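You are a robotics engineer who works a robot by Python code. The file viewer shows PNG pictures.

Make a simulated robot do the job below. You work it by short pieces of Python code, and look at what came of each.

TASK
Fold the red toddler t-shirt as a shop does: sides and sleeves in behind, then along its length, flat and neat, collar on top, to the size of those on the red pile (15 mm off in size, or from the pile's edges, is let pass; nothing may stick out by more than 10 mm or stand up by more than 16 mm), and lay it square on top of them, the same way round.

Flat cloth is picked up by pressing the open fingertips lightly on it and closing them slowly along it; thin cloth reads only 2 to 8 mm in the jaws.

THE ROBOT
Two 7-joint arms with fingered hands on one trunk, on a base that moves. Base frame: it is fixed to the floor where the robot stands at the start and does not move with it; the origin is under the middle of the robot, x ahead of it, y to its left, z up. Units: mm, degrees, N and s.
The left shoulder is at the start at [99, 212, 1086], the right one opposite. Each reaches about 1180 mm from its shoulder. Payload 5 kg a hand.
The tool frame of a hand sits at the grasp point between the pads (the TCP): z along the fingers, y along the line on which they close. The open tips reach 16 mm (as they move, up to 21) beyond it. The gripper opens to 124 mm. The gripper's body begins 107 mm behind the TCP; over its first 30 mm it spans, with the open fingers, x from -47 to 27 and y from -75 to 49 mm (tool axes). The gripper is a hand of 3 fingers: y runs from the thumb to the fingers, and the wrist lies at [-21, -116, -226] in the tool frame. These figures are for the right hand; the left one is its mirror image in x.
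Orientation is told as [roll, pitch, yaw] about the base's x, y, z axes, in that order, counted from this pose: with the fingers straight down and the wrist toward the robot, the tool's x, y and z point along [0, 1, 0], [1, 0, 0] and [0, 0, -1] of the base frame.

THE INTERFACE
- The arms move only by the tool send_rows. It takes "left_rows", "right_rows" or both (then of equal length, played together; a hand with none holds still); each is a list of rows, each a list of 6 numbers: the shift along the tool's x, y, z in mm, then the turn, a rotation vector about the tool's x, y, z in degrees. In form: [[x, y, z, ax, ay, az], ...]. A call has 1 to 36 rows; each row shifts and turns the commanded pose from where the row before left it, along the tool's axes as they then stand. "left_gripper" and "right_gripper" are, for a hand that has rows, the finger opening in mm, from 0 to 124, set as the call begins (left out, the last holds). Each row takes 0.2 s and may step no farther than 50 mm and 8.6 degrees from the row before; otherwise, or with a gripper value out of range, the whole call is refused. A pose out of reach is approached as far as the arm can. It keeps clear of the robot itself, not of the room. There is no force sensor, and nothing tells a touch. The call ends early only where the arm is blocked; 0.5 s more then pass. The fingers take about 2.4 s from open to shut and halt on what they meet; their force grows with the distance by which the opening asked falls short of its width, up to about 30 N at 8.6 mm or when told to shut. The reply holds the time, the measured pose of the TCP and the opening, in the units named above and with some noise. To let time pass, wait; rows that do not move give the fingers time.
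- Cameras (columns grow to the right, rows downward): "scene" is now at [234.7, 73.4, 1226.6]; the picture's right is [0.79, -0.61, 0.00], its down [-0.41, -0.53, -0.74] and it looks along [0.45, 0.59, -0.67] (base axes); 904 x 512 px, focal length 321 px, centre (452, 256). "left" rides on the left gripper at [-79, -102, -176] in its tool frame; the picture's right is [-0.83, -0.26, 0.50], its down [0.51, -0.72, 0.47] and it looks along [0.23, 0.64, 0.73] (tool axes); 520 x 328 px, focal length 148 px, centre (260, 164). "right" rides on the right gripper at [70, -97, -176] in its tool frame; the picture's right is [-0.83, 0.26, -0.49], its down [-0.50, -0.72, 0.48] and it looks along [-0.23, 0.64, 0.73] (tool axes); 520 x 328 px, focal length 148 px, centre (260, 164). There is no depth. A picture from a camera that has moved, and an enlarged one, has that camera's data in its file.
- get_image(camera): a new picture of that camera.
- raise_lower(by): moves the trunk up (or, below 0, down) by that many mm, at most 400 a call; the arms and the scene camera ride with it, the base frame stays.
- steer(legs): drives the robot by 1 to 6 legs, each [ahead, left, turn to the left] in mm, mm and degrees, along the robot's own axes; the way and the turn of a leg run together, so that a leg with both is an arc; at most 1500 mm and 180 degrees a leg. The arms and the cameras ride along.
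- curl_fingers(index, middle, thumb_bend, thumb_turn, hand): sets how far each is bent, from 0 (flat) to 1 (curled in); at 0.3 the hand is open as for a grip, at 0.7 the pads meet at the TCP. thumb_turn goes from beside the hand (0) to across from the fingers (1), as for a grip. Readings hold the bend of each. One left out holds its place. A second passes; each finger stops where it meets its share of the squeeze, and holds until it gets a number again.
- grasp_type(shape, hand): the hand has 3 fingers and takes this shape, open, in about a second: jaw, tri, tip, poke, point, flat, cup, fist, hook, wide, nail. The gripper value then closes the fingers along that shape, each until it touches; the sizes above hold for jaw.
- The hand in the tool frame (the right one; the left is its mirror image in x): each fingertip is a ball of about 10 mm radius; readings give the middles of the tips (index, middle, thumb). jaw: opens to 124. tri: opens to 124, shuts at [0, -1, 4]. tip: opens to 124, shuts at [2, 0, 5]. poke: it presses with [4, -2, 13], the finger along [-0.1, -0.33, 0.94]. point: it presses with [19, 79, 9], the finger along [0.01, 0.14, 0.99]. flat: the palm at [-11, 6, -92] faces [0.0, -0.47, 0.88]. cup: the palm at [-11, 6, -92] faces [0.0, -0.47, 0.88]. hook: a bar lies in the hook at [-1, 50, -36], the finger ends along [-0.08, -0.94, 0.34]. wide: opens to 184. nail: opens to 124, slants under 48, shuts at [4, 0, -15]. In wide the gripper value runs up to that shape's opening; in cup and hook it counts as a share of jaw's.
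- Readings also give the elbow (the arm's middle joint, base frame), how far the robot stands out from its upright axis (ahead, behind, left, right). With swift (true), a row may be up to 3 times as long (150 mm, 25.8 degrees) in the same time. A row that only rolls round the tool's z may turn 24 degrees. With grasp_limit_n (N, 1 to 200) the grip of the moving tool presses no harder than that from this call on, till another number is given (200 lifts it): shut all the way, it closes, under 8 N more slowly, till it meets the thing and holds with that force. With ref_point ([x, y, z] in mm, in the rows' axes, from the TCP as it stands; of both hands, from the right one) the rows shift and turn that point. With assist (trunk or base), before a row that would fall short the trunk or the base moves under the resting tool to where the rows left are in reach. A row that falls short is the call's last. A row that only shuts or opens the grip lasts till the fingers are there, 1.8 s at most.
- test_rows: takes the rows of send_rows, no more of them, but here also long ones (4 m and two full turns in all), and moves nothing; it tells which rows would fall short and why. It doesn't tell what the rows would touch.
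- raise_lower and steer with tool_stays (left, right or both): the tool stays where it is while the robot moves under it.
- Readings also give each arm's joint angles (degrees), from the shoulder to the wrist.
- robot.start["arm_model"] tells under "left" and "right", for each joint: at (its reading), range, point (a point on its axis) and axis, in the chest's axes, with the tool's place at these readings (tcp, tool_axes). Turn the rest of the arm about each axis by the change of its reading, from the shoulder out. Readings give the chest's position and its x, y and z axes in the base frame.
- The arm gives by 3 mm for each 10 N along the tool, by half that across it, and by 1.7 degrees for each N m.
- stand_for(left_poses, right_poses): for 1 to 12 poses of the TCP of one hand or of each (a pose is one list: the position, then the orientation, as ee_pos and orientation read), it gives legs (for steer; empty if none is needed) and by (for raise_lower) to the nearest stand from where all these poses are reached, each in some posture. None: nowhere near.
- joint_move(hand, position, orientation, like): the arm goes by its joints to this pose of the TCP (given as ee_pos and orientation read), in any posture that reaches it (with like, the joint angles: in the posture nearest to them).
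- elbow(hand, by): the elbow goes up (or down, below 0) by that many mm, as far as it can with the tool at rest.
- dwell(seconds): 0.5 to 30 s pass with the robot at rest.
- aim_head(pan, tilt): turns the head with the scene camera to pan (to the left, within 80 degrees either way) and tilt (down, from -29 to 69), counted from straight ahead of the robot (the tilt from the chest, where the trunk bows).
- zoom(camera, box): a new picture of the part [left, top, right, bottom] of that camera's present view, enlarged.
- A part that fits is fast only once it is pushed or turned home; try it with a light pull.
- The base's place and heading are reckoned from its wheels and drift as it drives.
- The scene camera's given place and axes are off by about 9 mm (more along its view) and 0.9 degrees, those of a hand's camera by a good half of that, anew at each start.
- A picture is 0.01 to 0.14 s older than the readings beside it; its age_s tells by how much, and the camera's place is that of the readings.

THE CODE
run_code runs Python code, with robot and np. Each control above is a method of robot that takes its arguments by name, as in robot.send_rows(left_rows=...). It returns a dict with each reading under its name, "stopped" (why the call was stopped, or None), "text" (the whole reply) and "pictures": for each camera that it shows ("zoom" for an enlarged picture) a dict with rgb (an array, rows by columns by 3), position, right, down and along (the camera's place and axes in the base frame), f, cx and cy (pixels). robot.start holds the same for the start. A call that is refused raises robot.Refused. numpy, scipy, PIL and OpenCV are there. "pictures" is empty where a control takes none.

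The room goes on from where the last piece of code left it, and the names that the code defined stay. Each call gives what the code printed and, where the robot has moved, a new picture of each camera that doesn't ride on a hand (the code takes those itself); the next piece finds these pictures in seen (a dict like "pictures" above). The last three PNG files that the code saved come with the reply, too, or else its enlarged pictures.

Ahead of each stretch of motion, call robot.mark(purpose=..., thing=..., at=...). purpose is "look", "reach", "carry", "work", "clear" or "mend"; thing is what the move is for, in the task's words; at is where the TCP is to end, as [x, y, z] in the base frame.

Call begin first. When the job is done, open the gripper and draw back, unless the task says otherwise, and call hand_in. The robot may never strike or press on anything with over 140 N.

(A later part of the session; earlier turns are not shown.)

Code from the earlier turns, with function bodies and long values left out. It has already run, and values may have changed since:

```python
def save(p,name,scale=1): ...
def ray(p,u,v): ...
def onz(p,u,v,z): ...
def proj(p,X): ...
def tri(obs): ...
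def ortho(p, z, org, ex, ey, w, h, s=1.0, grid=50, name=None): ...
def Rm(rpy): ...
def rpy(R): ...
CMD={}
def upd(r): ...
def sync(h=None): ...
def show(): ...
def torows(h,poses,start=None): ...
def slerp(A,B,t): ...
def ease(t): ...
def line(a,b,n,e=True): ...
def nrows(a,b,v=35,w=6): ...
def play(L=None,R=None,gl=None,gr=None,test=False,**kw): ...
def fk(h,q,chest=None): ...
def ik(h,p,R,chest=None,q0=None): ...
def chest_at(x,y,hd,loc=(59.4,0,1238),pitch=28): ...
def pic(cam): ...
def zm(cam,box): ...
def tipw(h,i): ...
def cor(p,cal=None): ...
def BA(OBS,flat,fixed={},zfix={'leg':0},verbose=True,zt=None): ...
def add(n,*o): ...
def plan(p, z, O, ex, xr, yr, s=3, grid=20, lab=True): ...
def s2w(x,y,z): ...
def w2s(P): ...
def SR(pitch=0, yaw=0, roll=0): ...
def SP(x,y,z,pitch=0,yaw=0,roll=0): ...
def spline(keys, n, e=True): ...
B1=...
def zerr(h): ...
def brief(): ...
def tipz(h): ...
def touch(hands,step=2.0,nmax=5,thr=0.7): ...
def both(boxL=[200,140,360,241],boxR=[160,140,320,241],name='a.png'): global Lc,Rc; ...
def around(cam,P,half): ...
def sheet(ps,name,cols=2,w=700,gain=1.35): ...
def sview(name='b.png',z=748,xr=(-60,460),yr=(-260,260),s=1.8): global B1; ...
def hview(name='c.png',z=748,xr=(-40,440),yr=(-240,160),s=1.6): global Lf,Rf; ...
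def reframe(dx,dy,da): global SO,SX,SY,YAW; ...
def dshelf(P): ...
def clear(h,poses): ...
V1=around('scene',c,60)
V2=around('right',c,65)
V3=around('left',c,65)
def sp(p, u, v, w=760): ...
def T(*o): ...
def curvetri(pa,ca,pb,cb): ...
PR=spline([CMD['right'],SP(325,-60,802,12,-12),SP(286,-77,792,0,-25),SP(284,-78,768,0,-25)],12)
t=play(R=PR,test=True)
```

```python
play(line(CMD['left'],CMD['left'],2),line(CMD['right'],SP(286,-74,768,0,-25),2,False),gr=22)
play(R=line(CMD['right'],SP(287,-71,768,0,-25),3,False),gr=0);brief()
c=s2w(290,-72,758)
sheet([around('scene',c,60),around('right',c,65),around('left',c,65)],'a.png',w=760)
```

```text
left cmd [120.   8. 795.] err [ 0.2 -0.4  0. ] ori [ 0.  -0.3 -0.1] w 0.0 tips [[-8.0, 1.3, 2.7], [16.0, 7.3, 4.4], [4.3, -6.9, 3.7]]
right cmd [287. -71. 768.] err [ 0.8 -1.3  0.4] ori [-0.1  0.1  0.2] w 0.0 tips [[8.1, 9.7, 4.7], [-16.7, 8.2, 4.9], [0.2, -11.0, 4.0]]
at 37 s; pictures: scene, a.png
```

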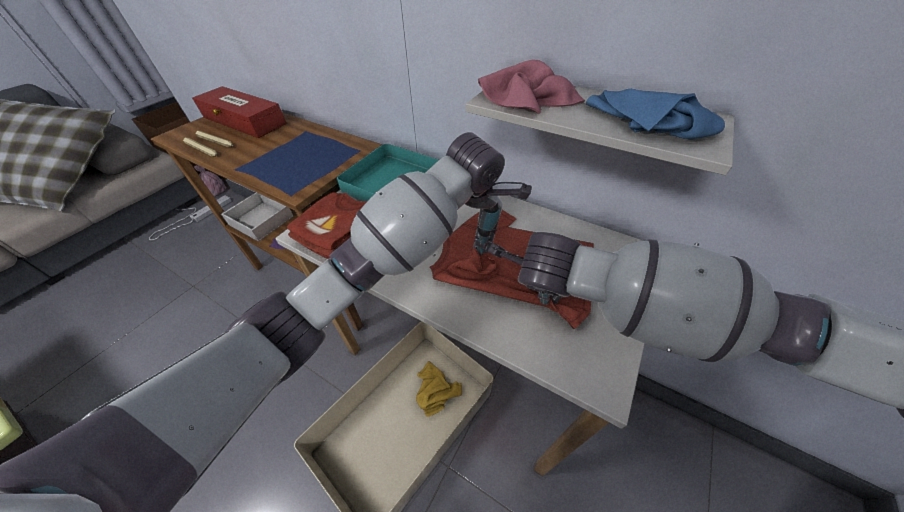

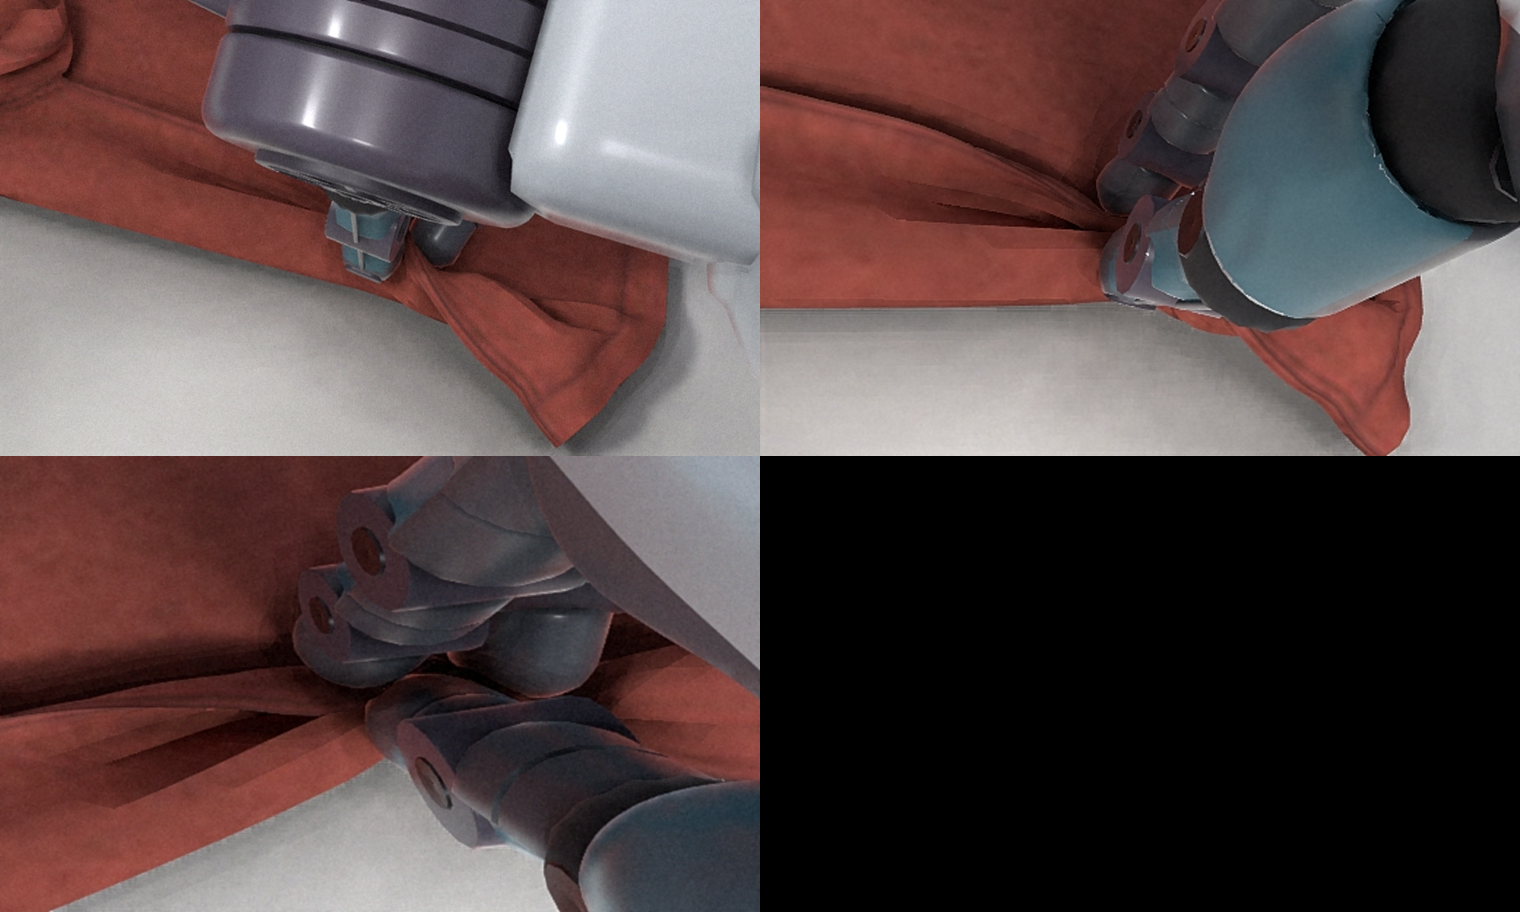

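```python
robot.mark(purpose='work',thing='fold the near side of the red toddler t-shirt',at=s2w(290,-35,785).round().tolist())
PR=spline([CMD['right'],SP(288,-66,786,3,-15),SP(290,-50,793,7,-3),SP(291,-35,788,10,5)],9)
PL=line(CMD['left'],SP(120,22,790,20),9)
t=play(PL,PR,test=True)
if 'fall short' not in t['text']:
    play(PL,PR);brief();sview()
    c=s2w(300,-60,758)
    sheet([around('scene',c,75),around('right',c,110),around('left',c,110),around('right',s2w(130,0,760),110)],'a.png',w=760)
```

```text
every row is in reach
left fingertips at the last pose, as now bent (base frame): [[735.0, 609.0, 787.0], [725.0, 632.0, 783.0], [722.0, 615.0, 789.0]]
right fingertips at the last pose, as now bent (base frame): [[782.0, 454.0, 781.0], [796.0, 433.0, 781.0], [776.0, 437.0, 785.0]]
left cmd [120.  22. 790.] err [-0.3 -0.2 -0.2] ori [ 0.  -0.3 -0.1] w 0.0 tips [[-8.0, 1.3, 2.7], [16.0, 7.3, 4.4], [4.3, -6.9, 3.7]]
right cmd [291. -35. 788.] err [ 0.3 -1.2  0.3] ori [-0.2  0.2  0.1] w 0.0 tips [[10.3, 5.8, 5.9], [-11.0, 4.7, 6.6], [1.2, -9.3, 5.3]]
at 40 s; pictures: scene, b.png, a.png
```

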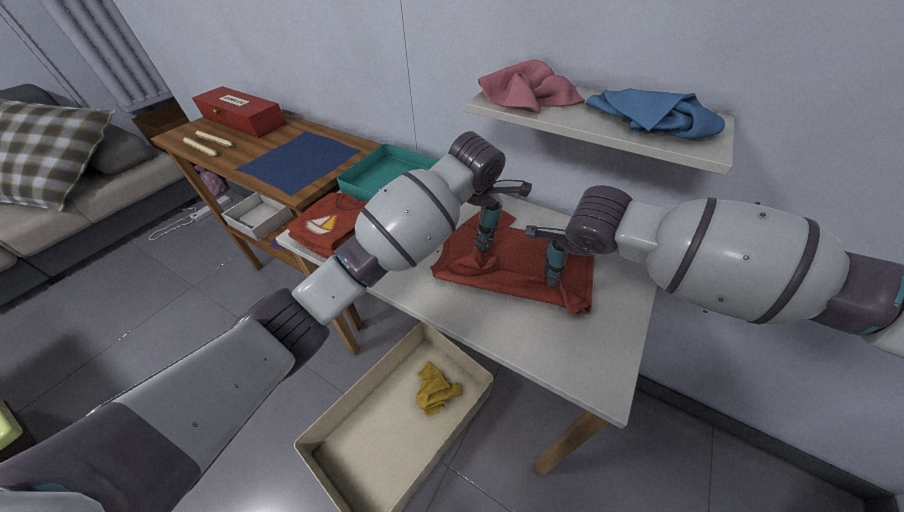

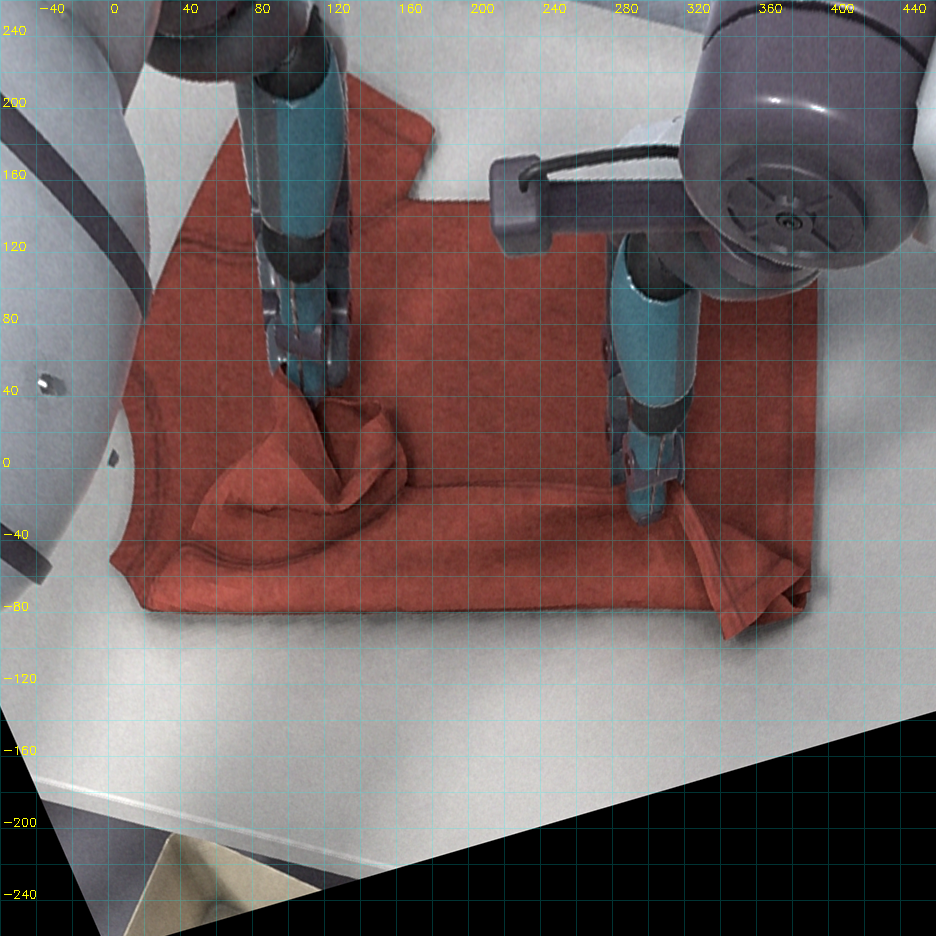

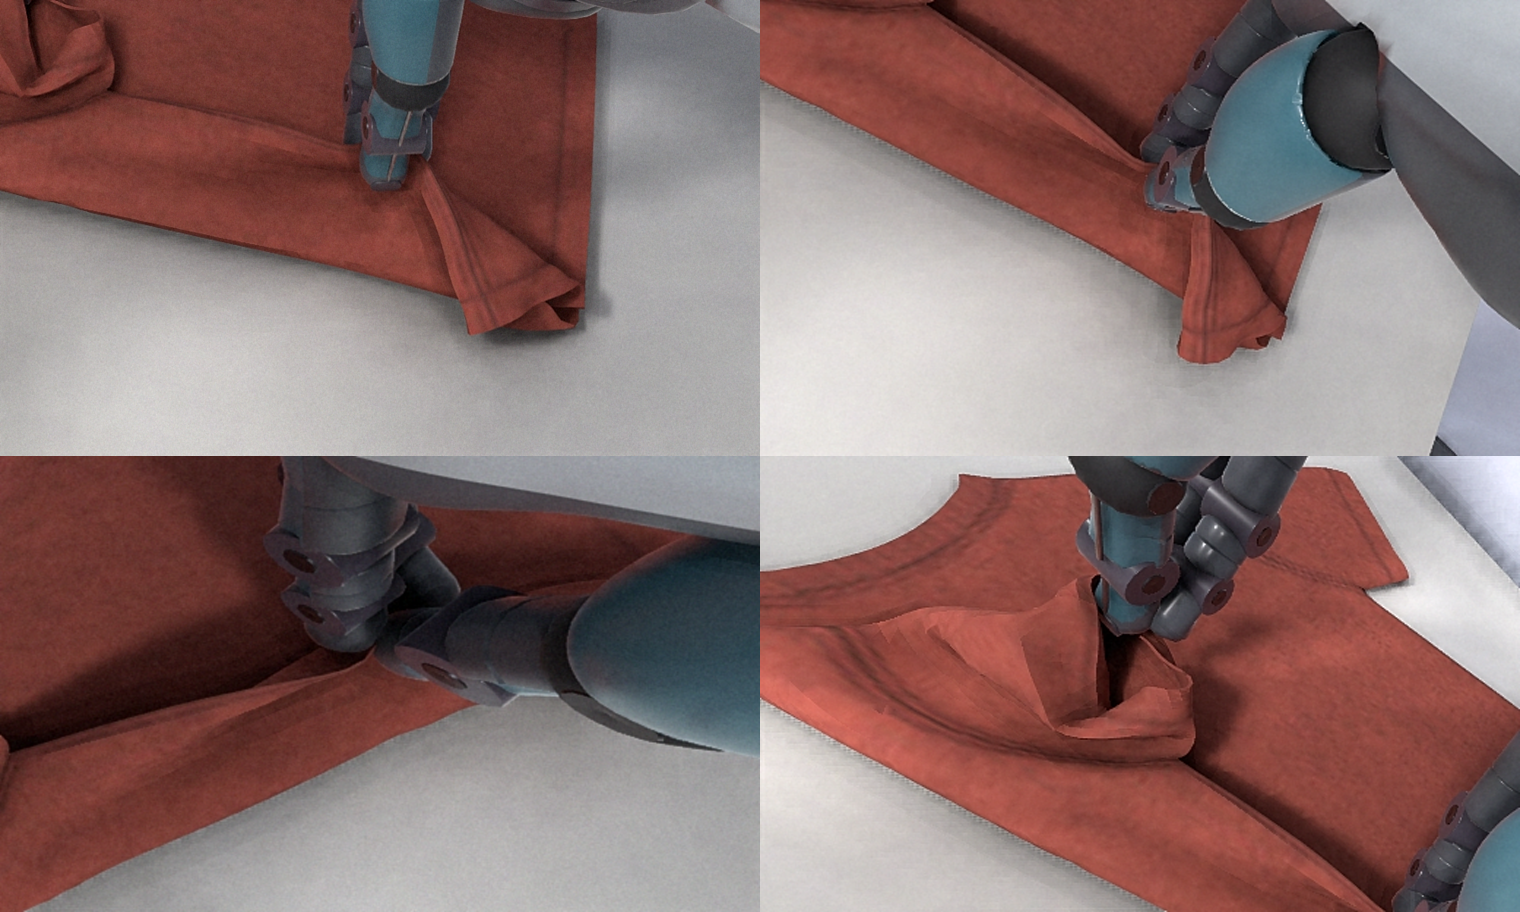

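```python
robot.mark(purpose='work',thing='lay down the near side of the red toddler t-shirt',at=s2w(292,-30,770).round().tolist())
play(line(CMD['left'],SP(120,24,771,20),4),line(CMD['right'],SP(292,-30,770,6,5),4))
robot.mark(purpose='mend',thing='turned-back hem corner of the red toddler t-shirt',at=s2w(350,-25,770).round().tolist())
play(R=[CMD['right']]+line(CMD['right'],SP(345,-26,770,6,5),7,False),gr=14);brief()
c=s2w(340,-50,758)
sheet([around('scene',c,75),around('right',c,90),around('left',c,90),around('right',s2w(130,0,760),110)],'a.png',w=760)
```

```text
left cmd [120.  24. 771.] err [ 0.1 -0.6 -0.3] ori [ 0.  -0.3 -0.1] w 0.0 tips [[-8.0, 1.3, 2.7], [16.0, 7.3, 4.4], [4.3, -6.9, 3.7]]
right cmd [345. -26. 770.] err [ 0.7 -1.6 -0.2] ori [-0.2  0.3 -0.1] w 13.7 tips [[9.0, 16.7, 5.7], [-14.9, 17.6, 4.6], [-0.3, -18.0, 4.0]]
at 44 s; pictures: scene, a.png
```

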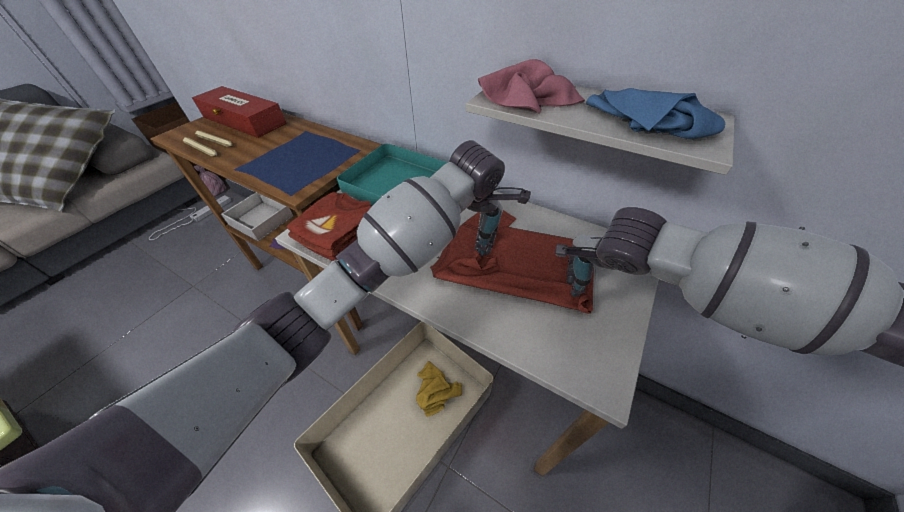

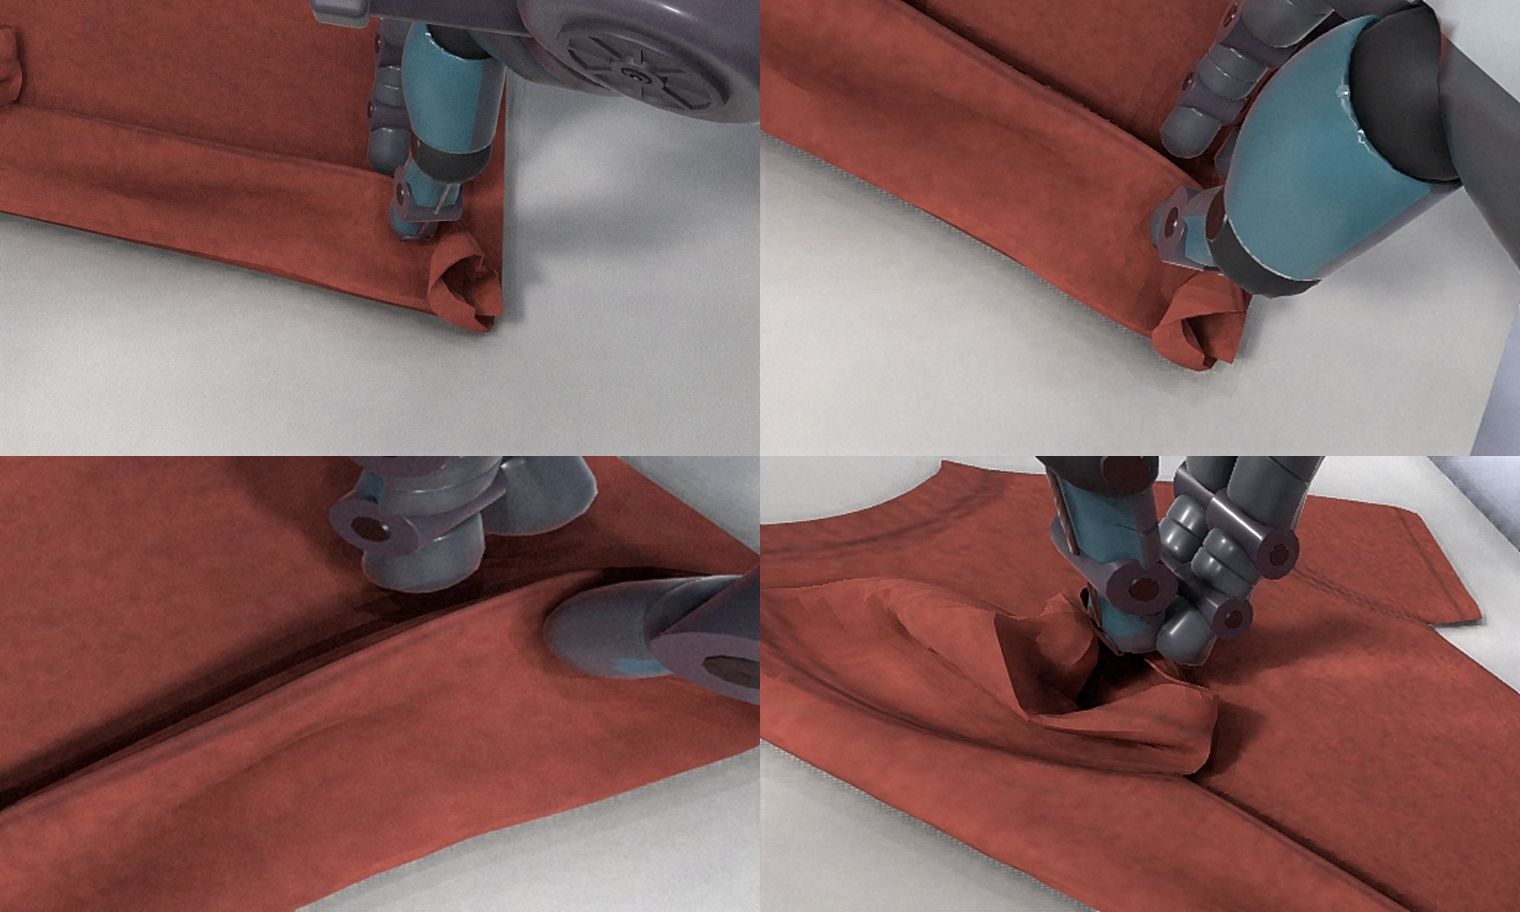

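```python
robot.mark(purpose='mend',thing='turned-back hem corner of the red toddler t-shirt',at=s2w(418,-15,772).round().tolist())
play(R=spline([CMD['right'],SP(370,-29,769.5,6,5),SP(395,-23,769.5,6,5),SP(418,-12,772,6,5)],9,False));brief()
c=s2w(350,-50,758)
sheet([around('scene',c,75),around('right',c,90),around('left',c,90)],'a.png',w=760);sview()
```

```text
left cmd [120.  24. 771.] err [ 0.2 -0.5 -0.3] ori [ 0.  -0.3 -0.1] w 0.0 tips [[-8.0, 1.3, 2.7], [16.0, 7.3, 4.4], [4.3, -6.9, 3.7]]
right cmd [418. -12. 772.] err [ 1.2 -1.6  0.6] ori [-0.2  0.3 -0.1] w 13.7 tips [[9.0, 16.7, 5.7], [-14.9, 17.6, 4.6], [-0.3, -18.0, 4.0]]
at 48 s; pictures: scene, a.png, b.png
```

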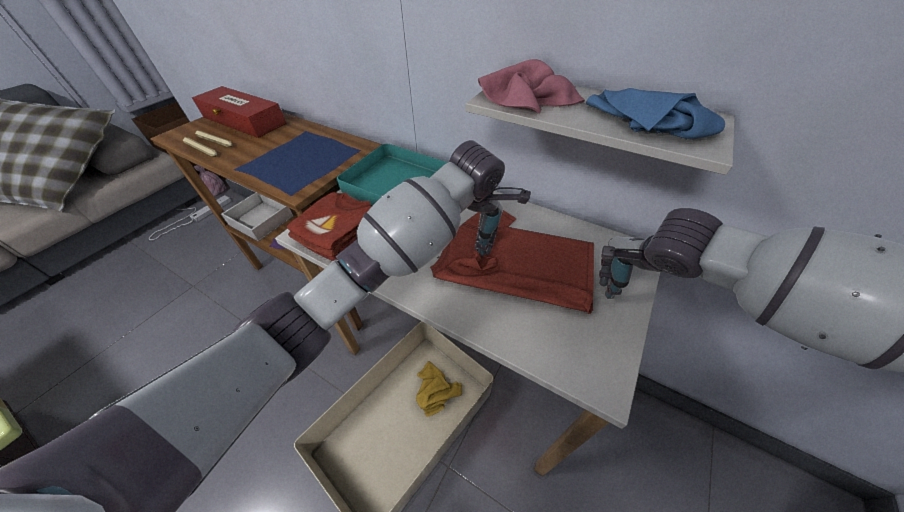

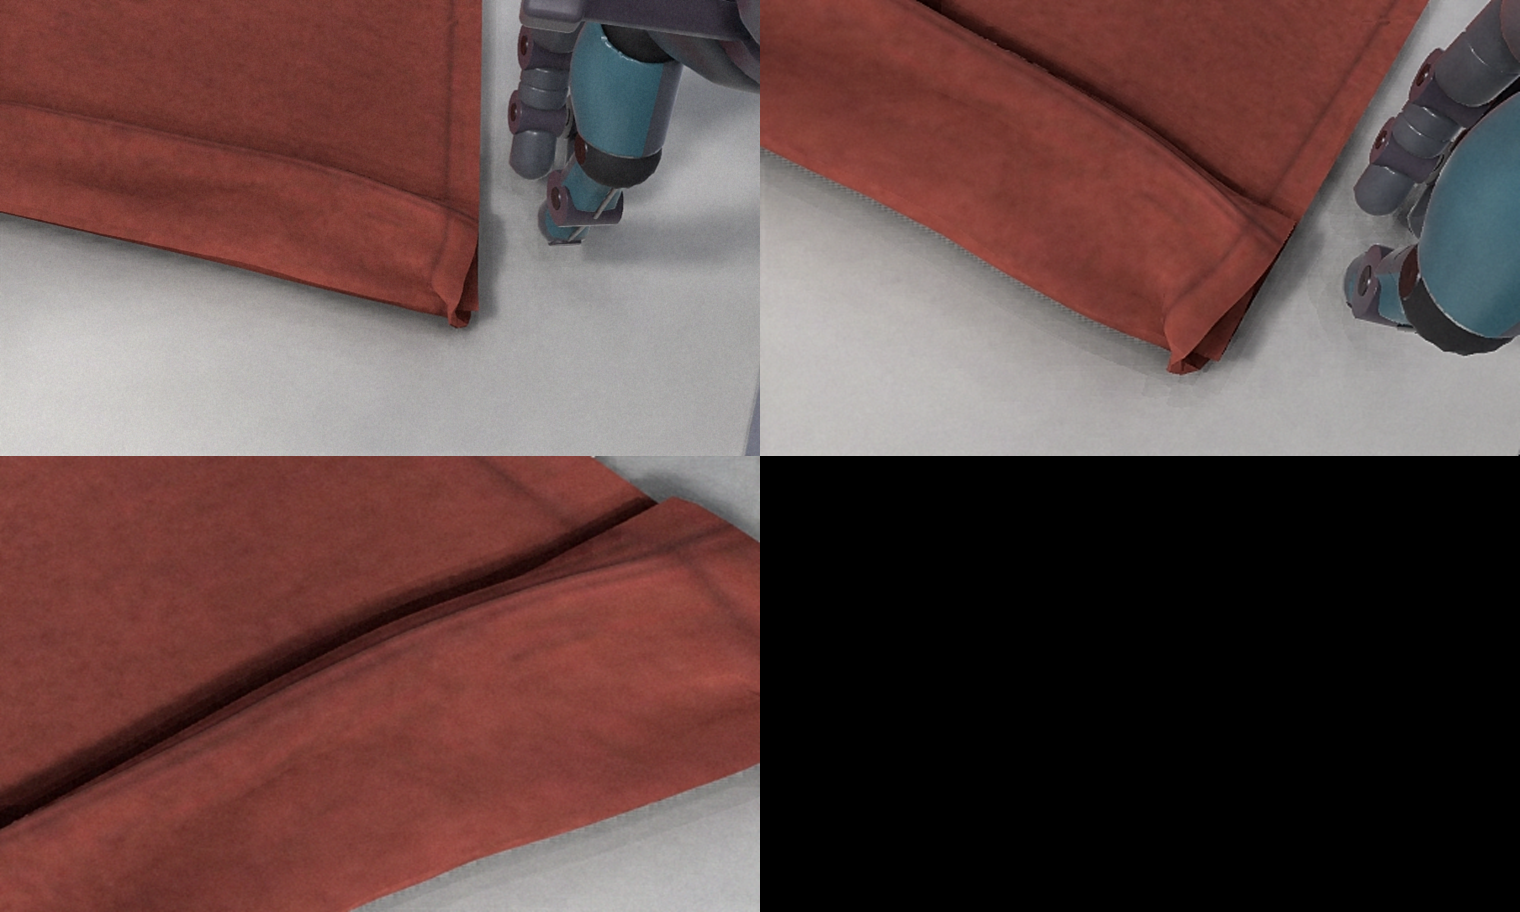

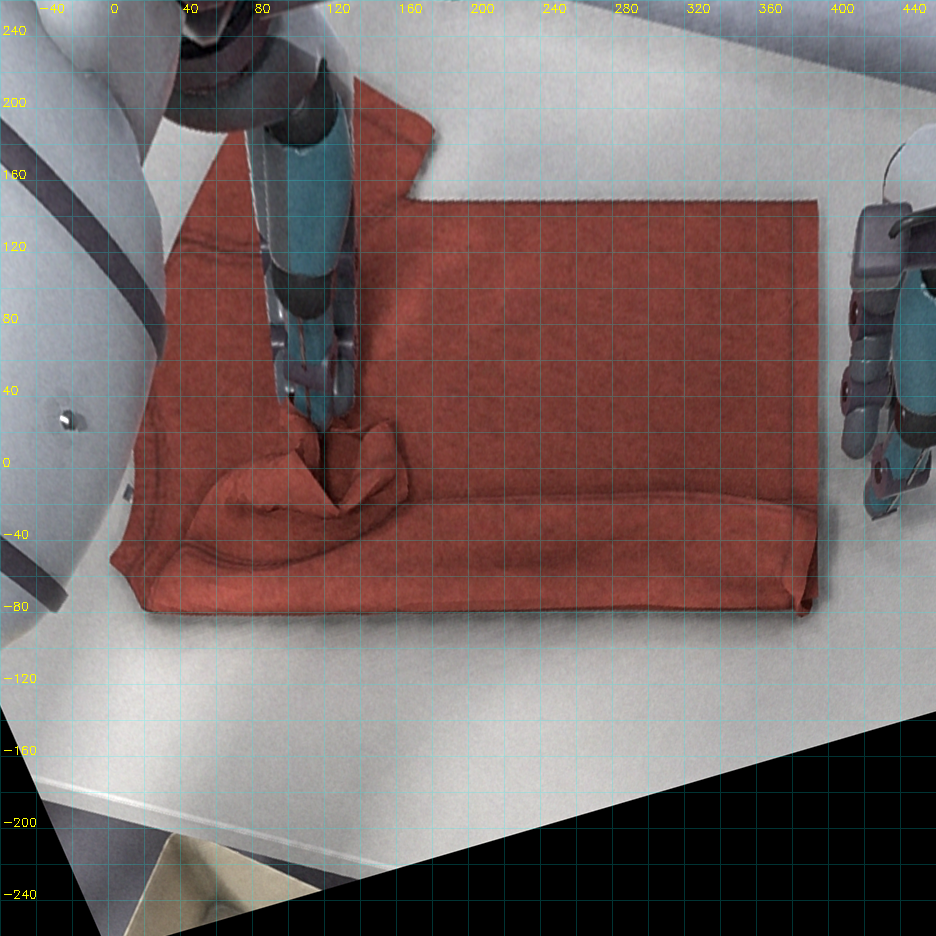

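```python
robot.mark(purpose='clear',thing='near sleeve of the red toddler t-shirt',at=s2w(110,90,790).round().tolist())
PL=[CMD['left'],SP(120,27,770,18)]+spline([SP(120,27,770,18),SP(118,50,767,8),SP(113,80,768,0),SP(110,105,785,-4)],10,False)
print(clear('left',PL))
play(L=PL,gl=16);brief()
c=s2w(115,10,758)
sheet([around('scene',c,75),around('right',c,90),around('left',c,110)],'a.png',w=760);sview()
```

```text
(57, 94)
left cmd [110. 105. 785.] err [ 0.2 -0.4  0.6] ori [-0.  -0.   0.2] w 16.7 tips [[-7.0, 17.0, 5.0], [14.8, 17.5, 4.6], [-1.4, -19.4, 3.3]]
right cmd [418. -12. 772.] err [ 0.7 -1.7  0.6] ori [-0.3  0.3 -0.1] w 13.7 tips [[9.0, 16.7, 5.7], [-14.9, 17.6, 4.6], [-0.3, -18.0, 4.0]]
at 51 s; pictures: scene, a.png, b.png
```

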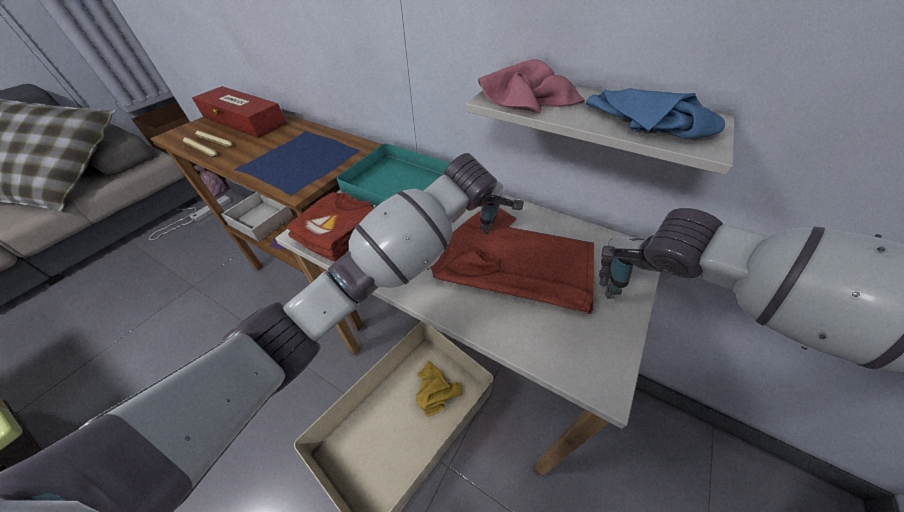

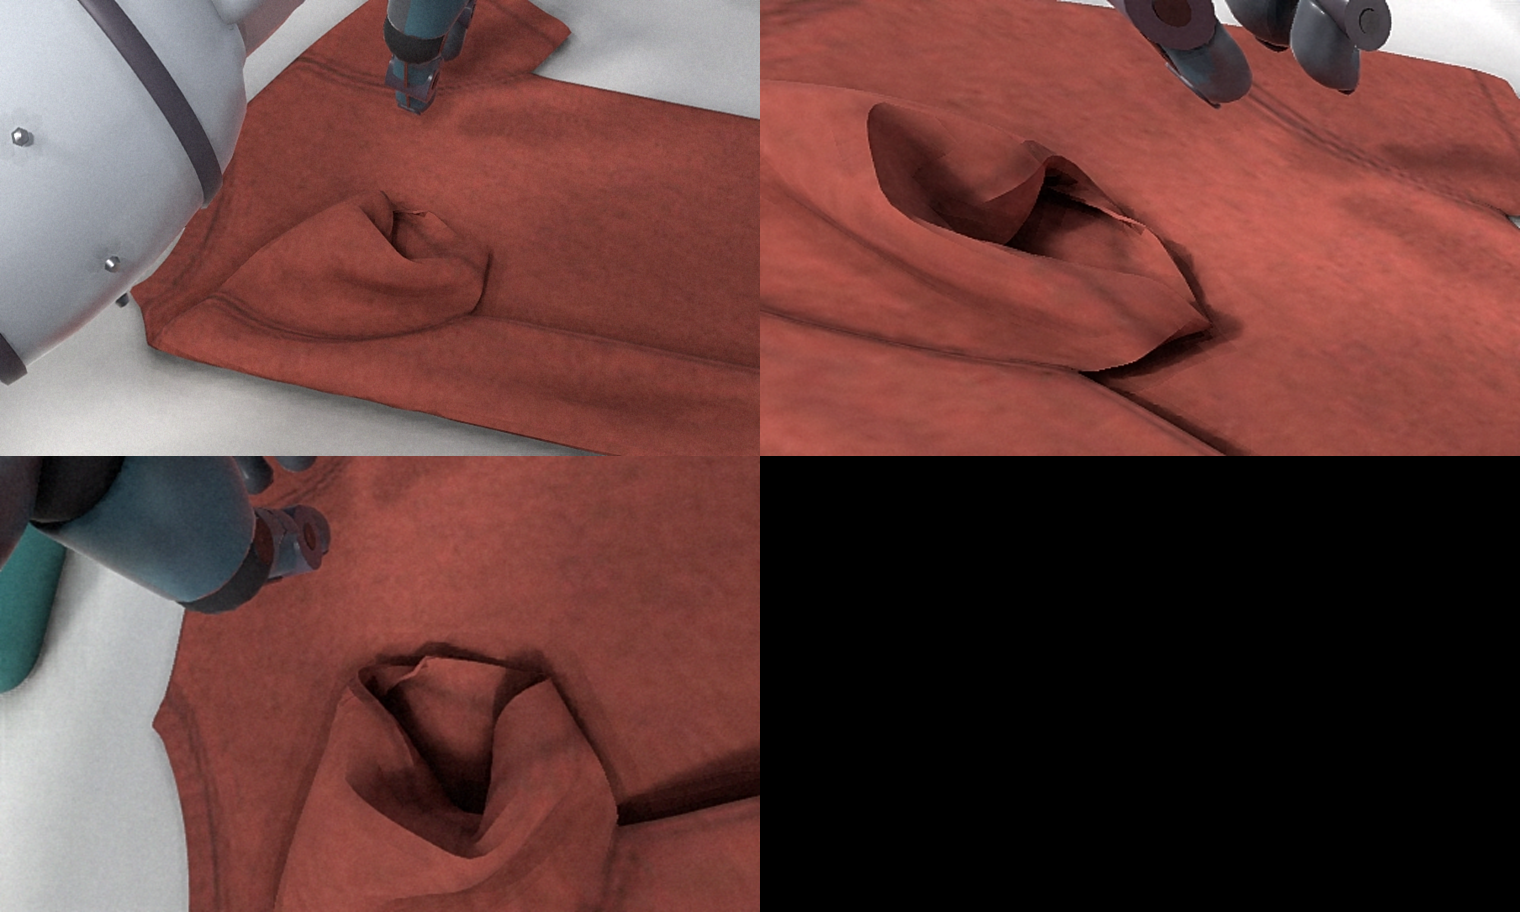

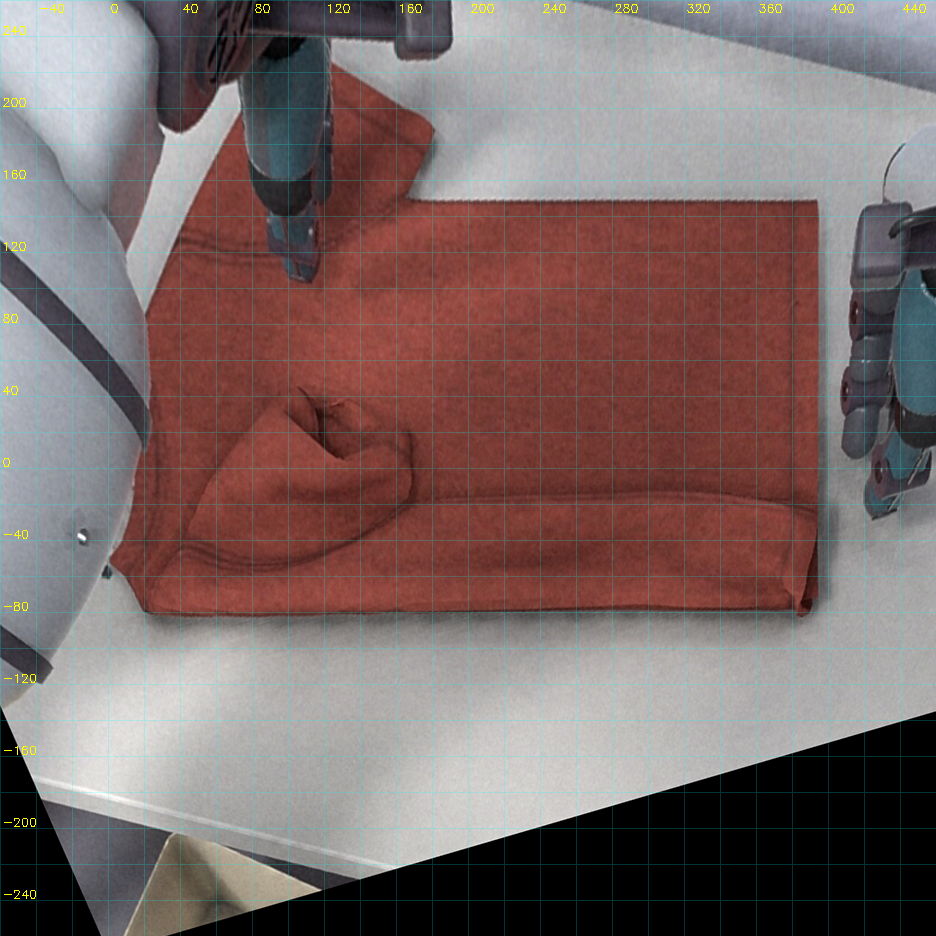

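```python
V1=around('scene',c,75);V2=around('right',c,90);V3=around('left',c,110)
print('peak',T(sp(V1,362,205),sp(V2,118,105),sp(V3,347,319)))
print('B',T(sp(V1,382,192),sp(V2,285,158),sp(V3,358,216)))
print('notch',T(sp(V1,408,260),sp(V2,245,245),sp(V3,478,401)))
print('pinch',T(sp(V1,424,214),sp(V2,382,228),sp(V3,428,202)))
print('low',T(sp(V1,490,252),sp(V2,450,325),sp(V3,550,222)))
print('pit',T(sp(V1,474,315),sp(V2,323,372),sp(V3,617,368)))
W1=around('scene',c,40)
sheet([W1,around('right',c,55),around('left',s2w(110,10,760),70)],'a.png',w=760,gain=1.6)
```

```text
peak (array([106.7,   4.1, 779.4]), array([2.1, 2.7, 4.5]))
B (array([111.5,  30.6, 762.9]), array([2.4, 3.6, 5.7]))
notch (array([136. , -13.3, 769.6]), array([3.6, 6.7, 5.6]))
pinch (array([135.1,  29.4, 756.7]), array([3.5, 2.4, 5.1]))
low (array([170.9,  12.7, 757.5]), array([2.2, 0.6, 2.6]))
pit (array([168.7, -22.4, 754.4]), array([1.9, 2.1, 2.2]))
at 51 s; pictures: a.png
```

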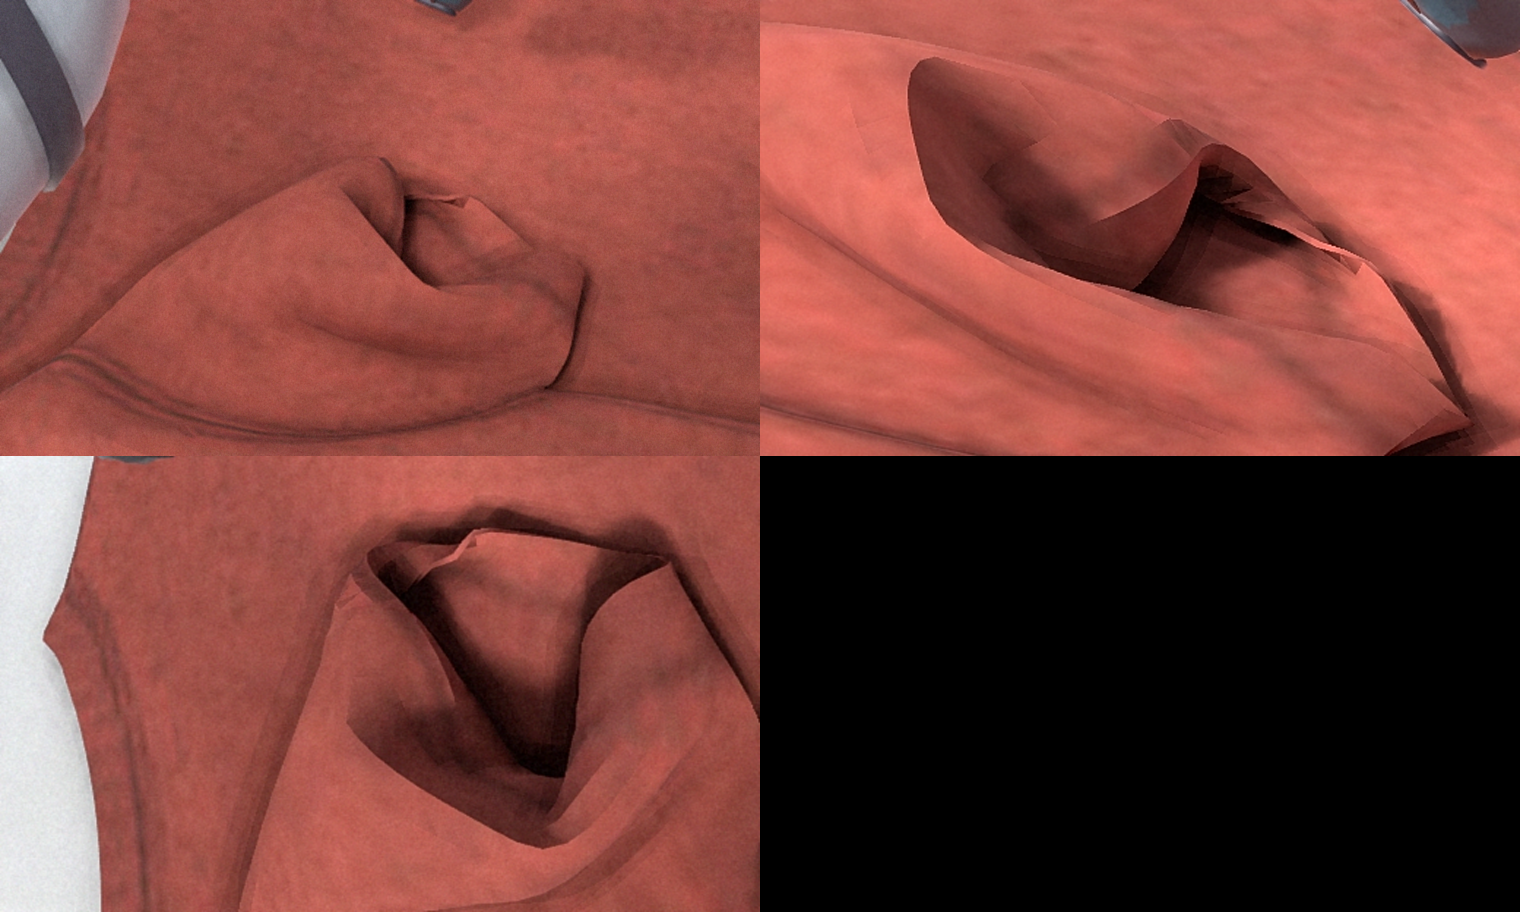

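```python
robot.mark(purpose='mend',thing='bunched near sleeve of the red toddler t-shirt',at=s2w(109,25,763).round().tolist())
PL=spline([CMD['left'],SP(108,70,800,-2,-30),SP(109,30,797,0,-68),SP(109,25,780,0,-72),SP(109,25,764,0,-72)],18)
print(clear('left',PL))
t=play(L=PL,test=True)
if 'fall short' not in t['text']:
    play(L=PL,gl=26);brief();show()
    c=s2w(112,22,760)
    sheet([around('scene',c,50),around('right',c,65),around('left',c,65)],'a.png',w=760,gain=1.6)
```

```text
(69, 82)
every row is in reach
left fingertips at the last pose, as now bent (base frame): [[736.0, 610.0, 759.0], [751.0, 629.0, 759.0], [711.0, 637.0, 761.0]]
left cmd [109.  25. 764.] err [ 0.5 -0.8 -0.2] ori [ 0.1 -0.1 -0. ] w 26.4 tips [[-8.6, 22.0, 5.2], [15.6, 23.0, 4.9], [-0.2, -24.0, 2.8]]
right cmd [418. -12. 772.] err [ 0.7 -1.6  0.4] ori [-0.3  0.3 -0.1] w 13.7 tips [[9.0, 16.7, 5.7], [-14.9, 17.6, 4.6], [-0.3, -18.0, 4.0]]
left [726.7, 626.8, 763.8] [0.1, -0.1, -36.6] w 26.4 err [-0.4 -0.9 -0.2] q [73.3, 28.7, -45.6, 80.7, 74.7, -71.9, -45.6] elb [211.9, 634.0, 945.0] tips [[-8.6, 22.0, 5.2], [15.6, 23.0, 4.9], [-0.2, -24.0, 2.8]]
right [875.2, 352.9, 772.4] [-0.3, 6.3, 40.3] w 13.7 err [-0.9 -1.6  0.4] q [95.2, 53.7, -88.3, 107.1, 43.8, -62.5, 64.5] elb [823.9, -152.0, 1111.0] tips [[9.0, 16.7, 5.7], [-14.9, 17.6, 4.6], [-0.3, -18.0, 4.0]]
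t 55.3 stopped None base [179.2, 55.4, 39.9] chest [219.2, 92.5, 1239.6]
at 55 s; pictures: scene, a.png
```

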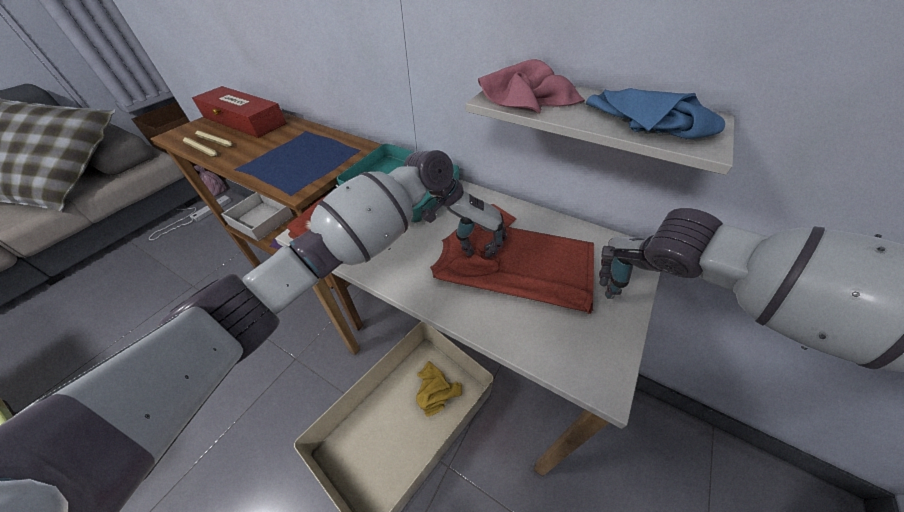

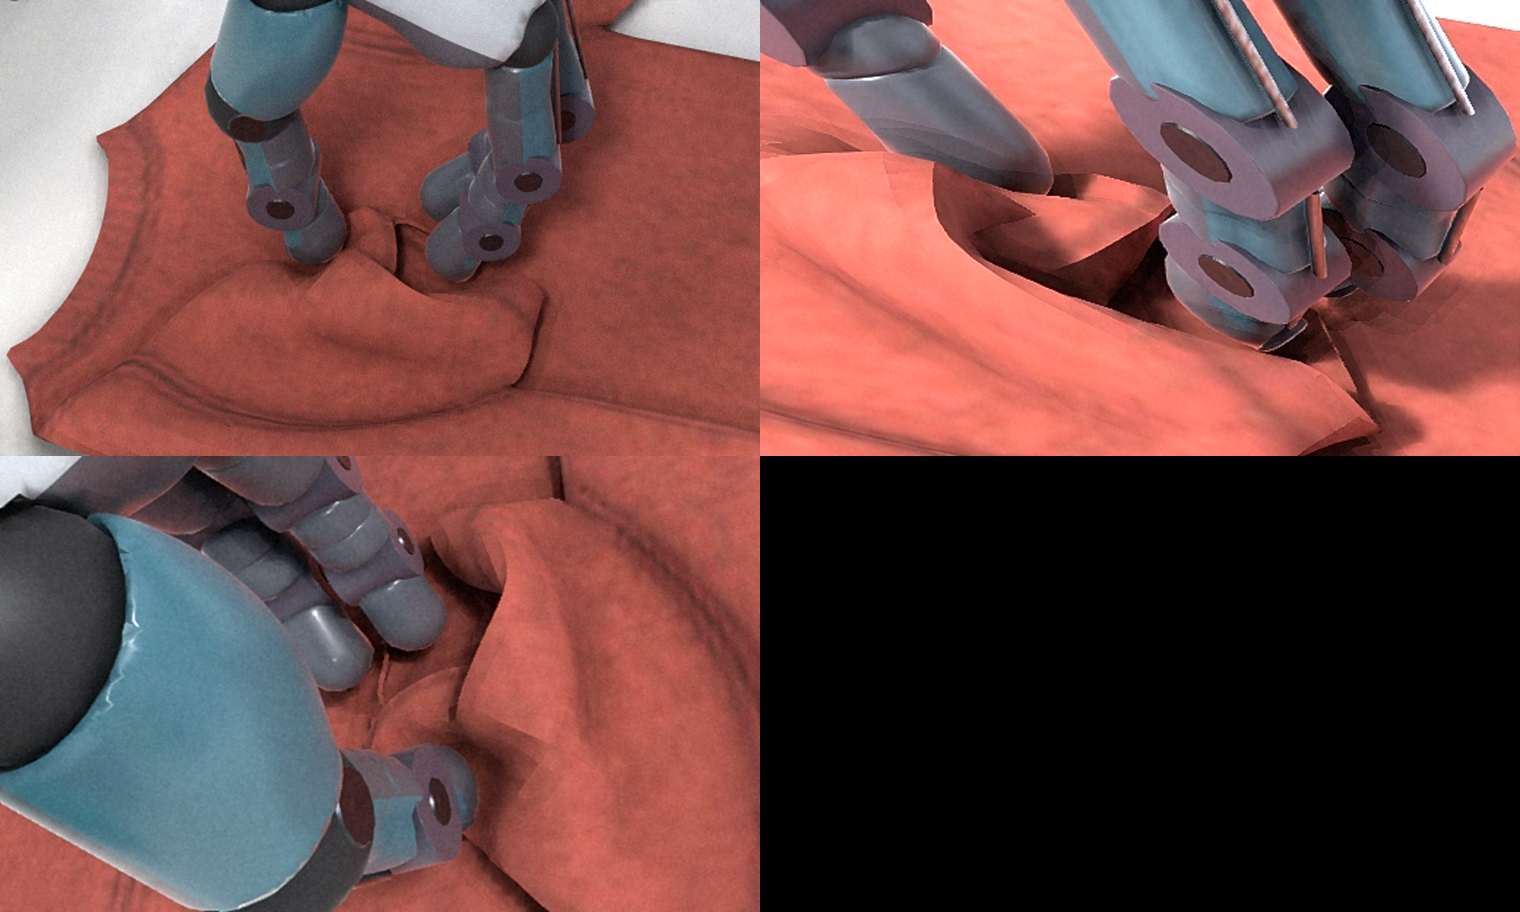

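```python
play(L=line(CMD['left'],SP(108,25,761,0,-72),2,False),gl=13)
play(L=[CMD['left']]*2,gl=0);brief()
robot.mark(purpose='mend',thing='bunched near sleeve of the red toddler t-shirt',at=s2w(100,58,768).round().tolist())
play(L=spline([CMD['left'],SP(107,30,770,0,-72),SP(100,58,769,0,-72)],7));brief()
c=s2w(112,30,760)
sheet([around('scene',c,50),around('right',c,75),around('left',c,85)],'a.png',w=760,gain=1.6)
```

```text
left cmd [108.  25. 761.] err [ 0.  -0.6  0.9] ori [ 0.1 -0.1  0.1] w 6.5 tips [[-7.2, 12.2, 3.8], [16.2, 5.8, 0.8], [0.1, -7.0, 1.1]]
right cmd [418. -12. 772.] err [ 0.7 -1.7  0.5] ori [-0.2  0.3 -0.1] w 13.7 tips [[9.0, 16.7, 5.7], [-14.9, 17.6, 4.6], [-0.3, -18.0, 4.0]]
left cmd [100.  58. 769.] err [0.6 0.3 0.7] ori [ 0.  -0.1  0.1] w 1.7 tips [[-9.0, 10.3, 4.7], [14.4, 5.2, 2.1], [0.0, -7.5, 2.4]]
right cmd [418. -12. 772.] err [ 0.7 -1.7  0.5] ori [-0.3  0.3 -0.1] w 13.7 tips [[9.0, 16.7, 5.7], [-14.9, 17.6, 4.6], [-0.3, -18.0, 4.0]]
at 59 s; pictures: scene, a.png
```

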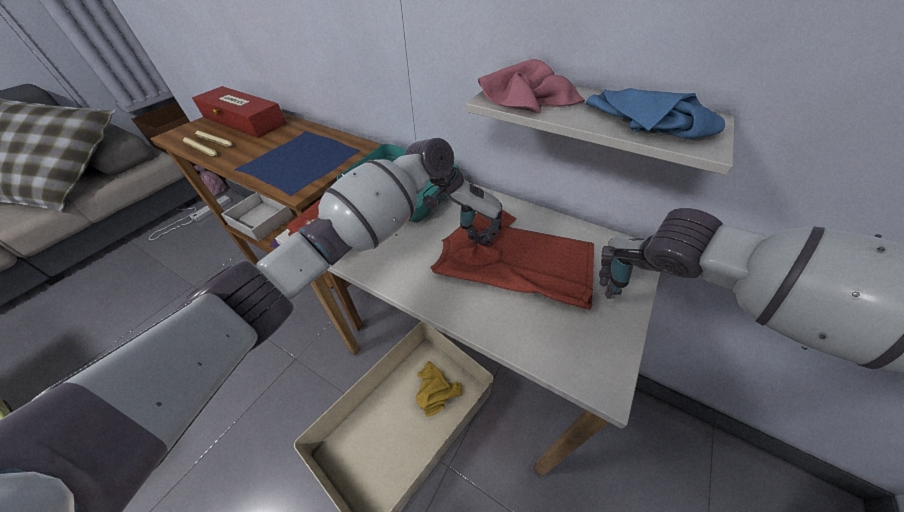

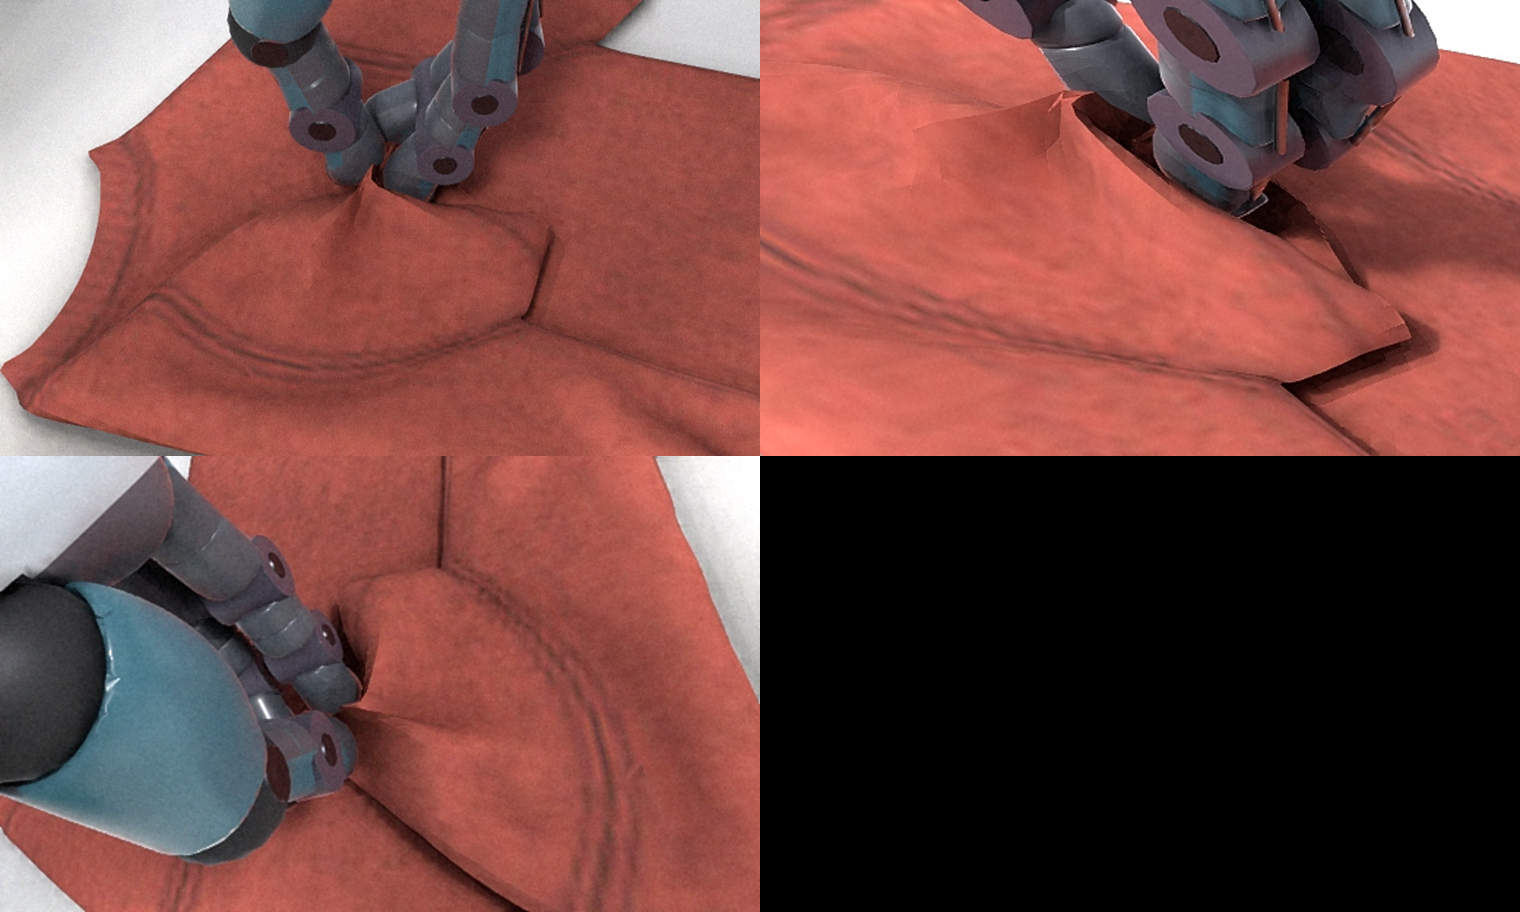

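```python
sview(z=750,xr=(-40,440),yr=(-140,240),s=2.2);save(B1,'a.png')
```

```text
at 59 s; pictures: b.png, a.png
```

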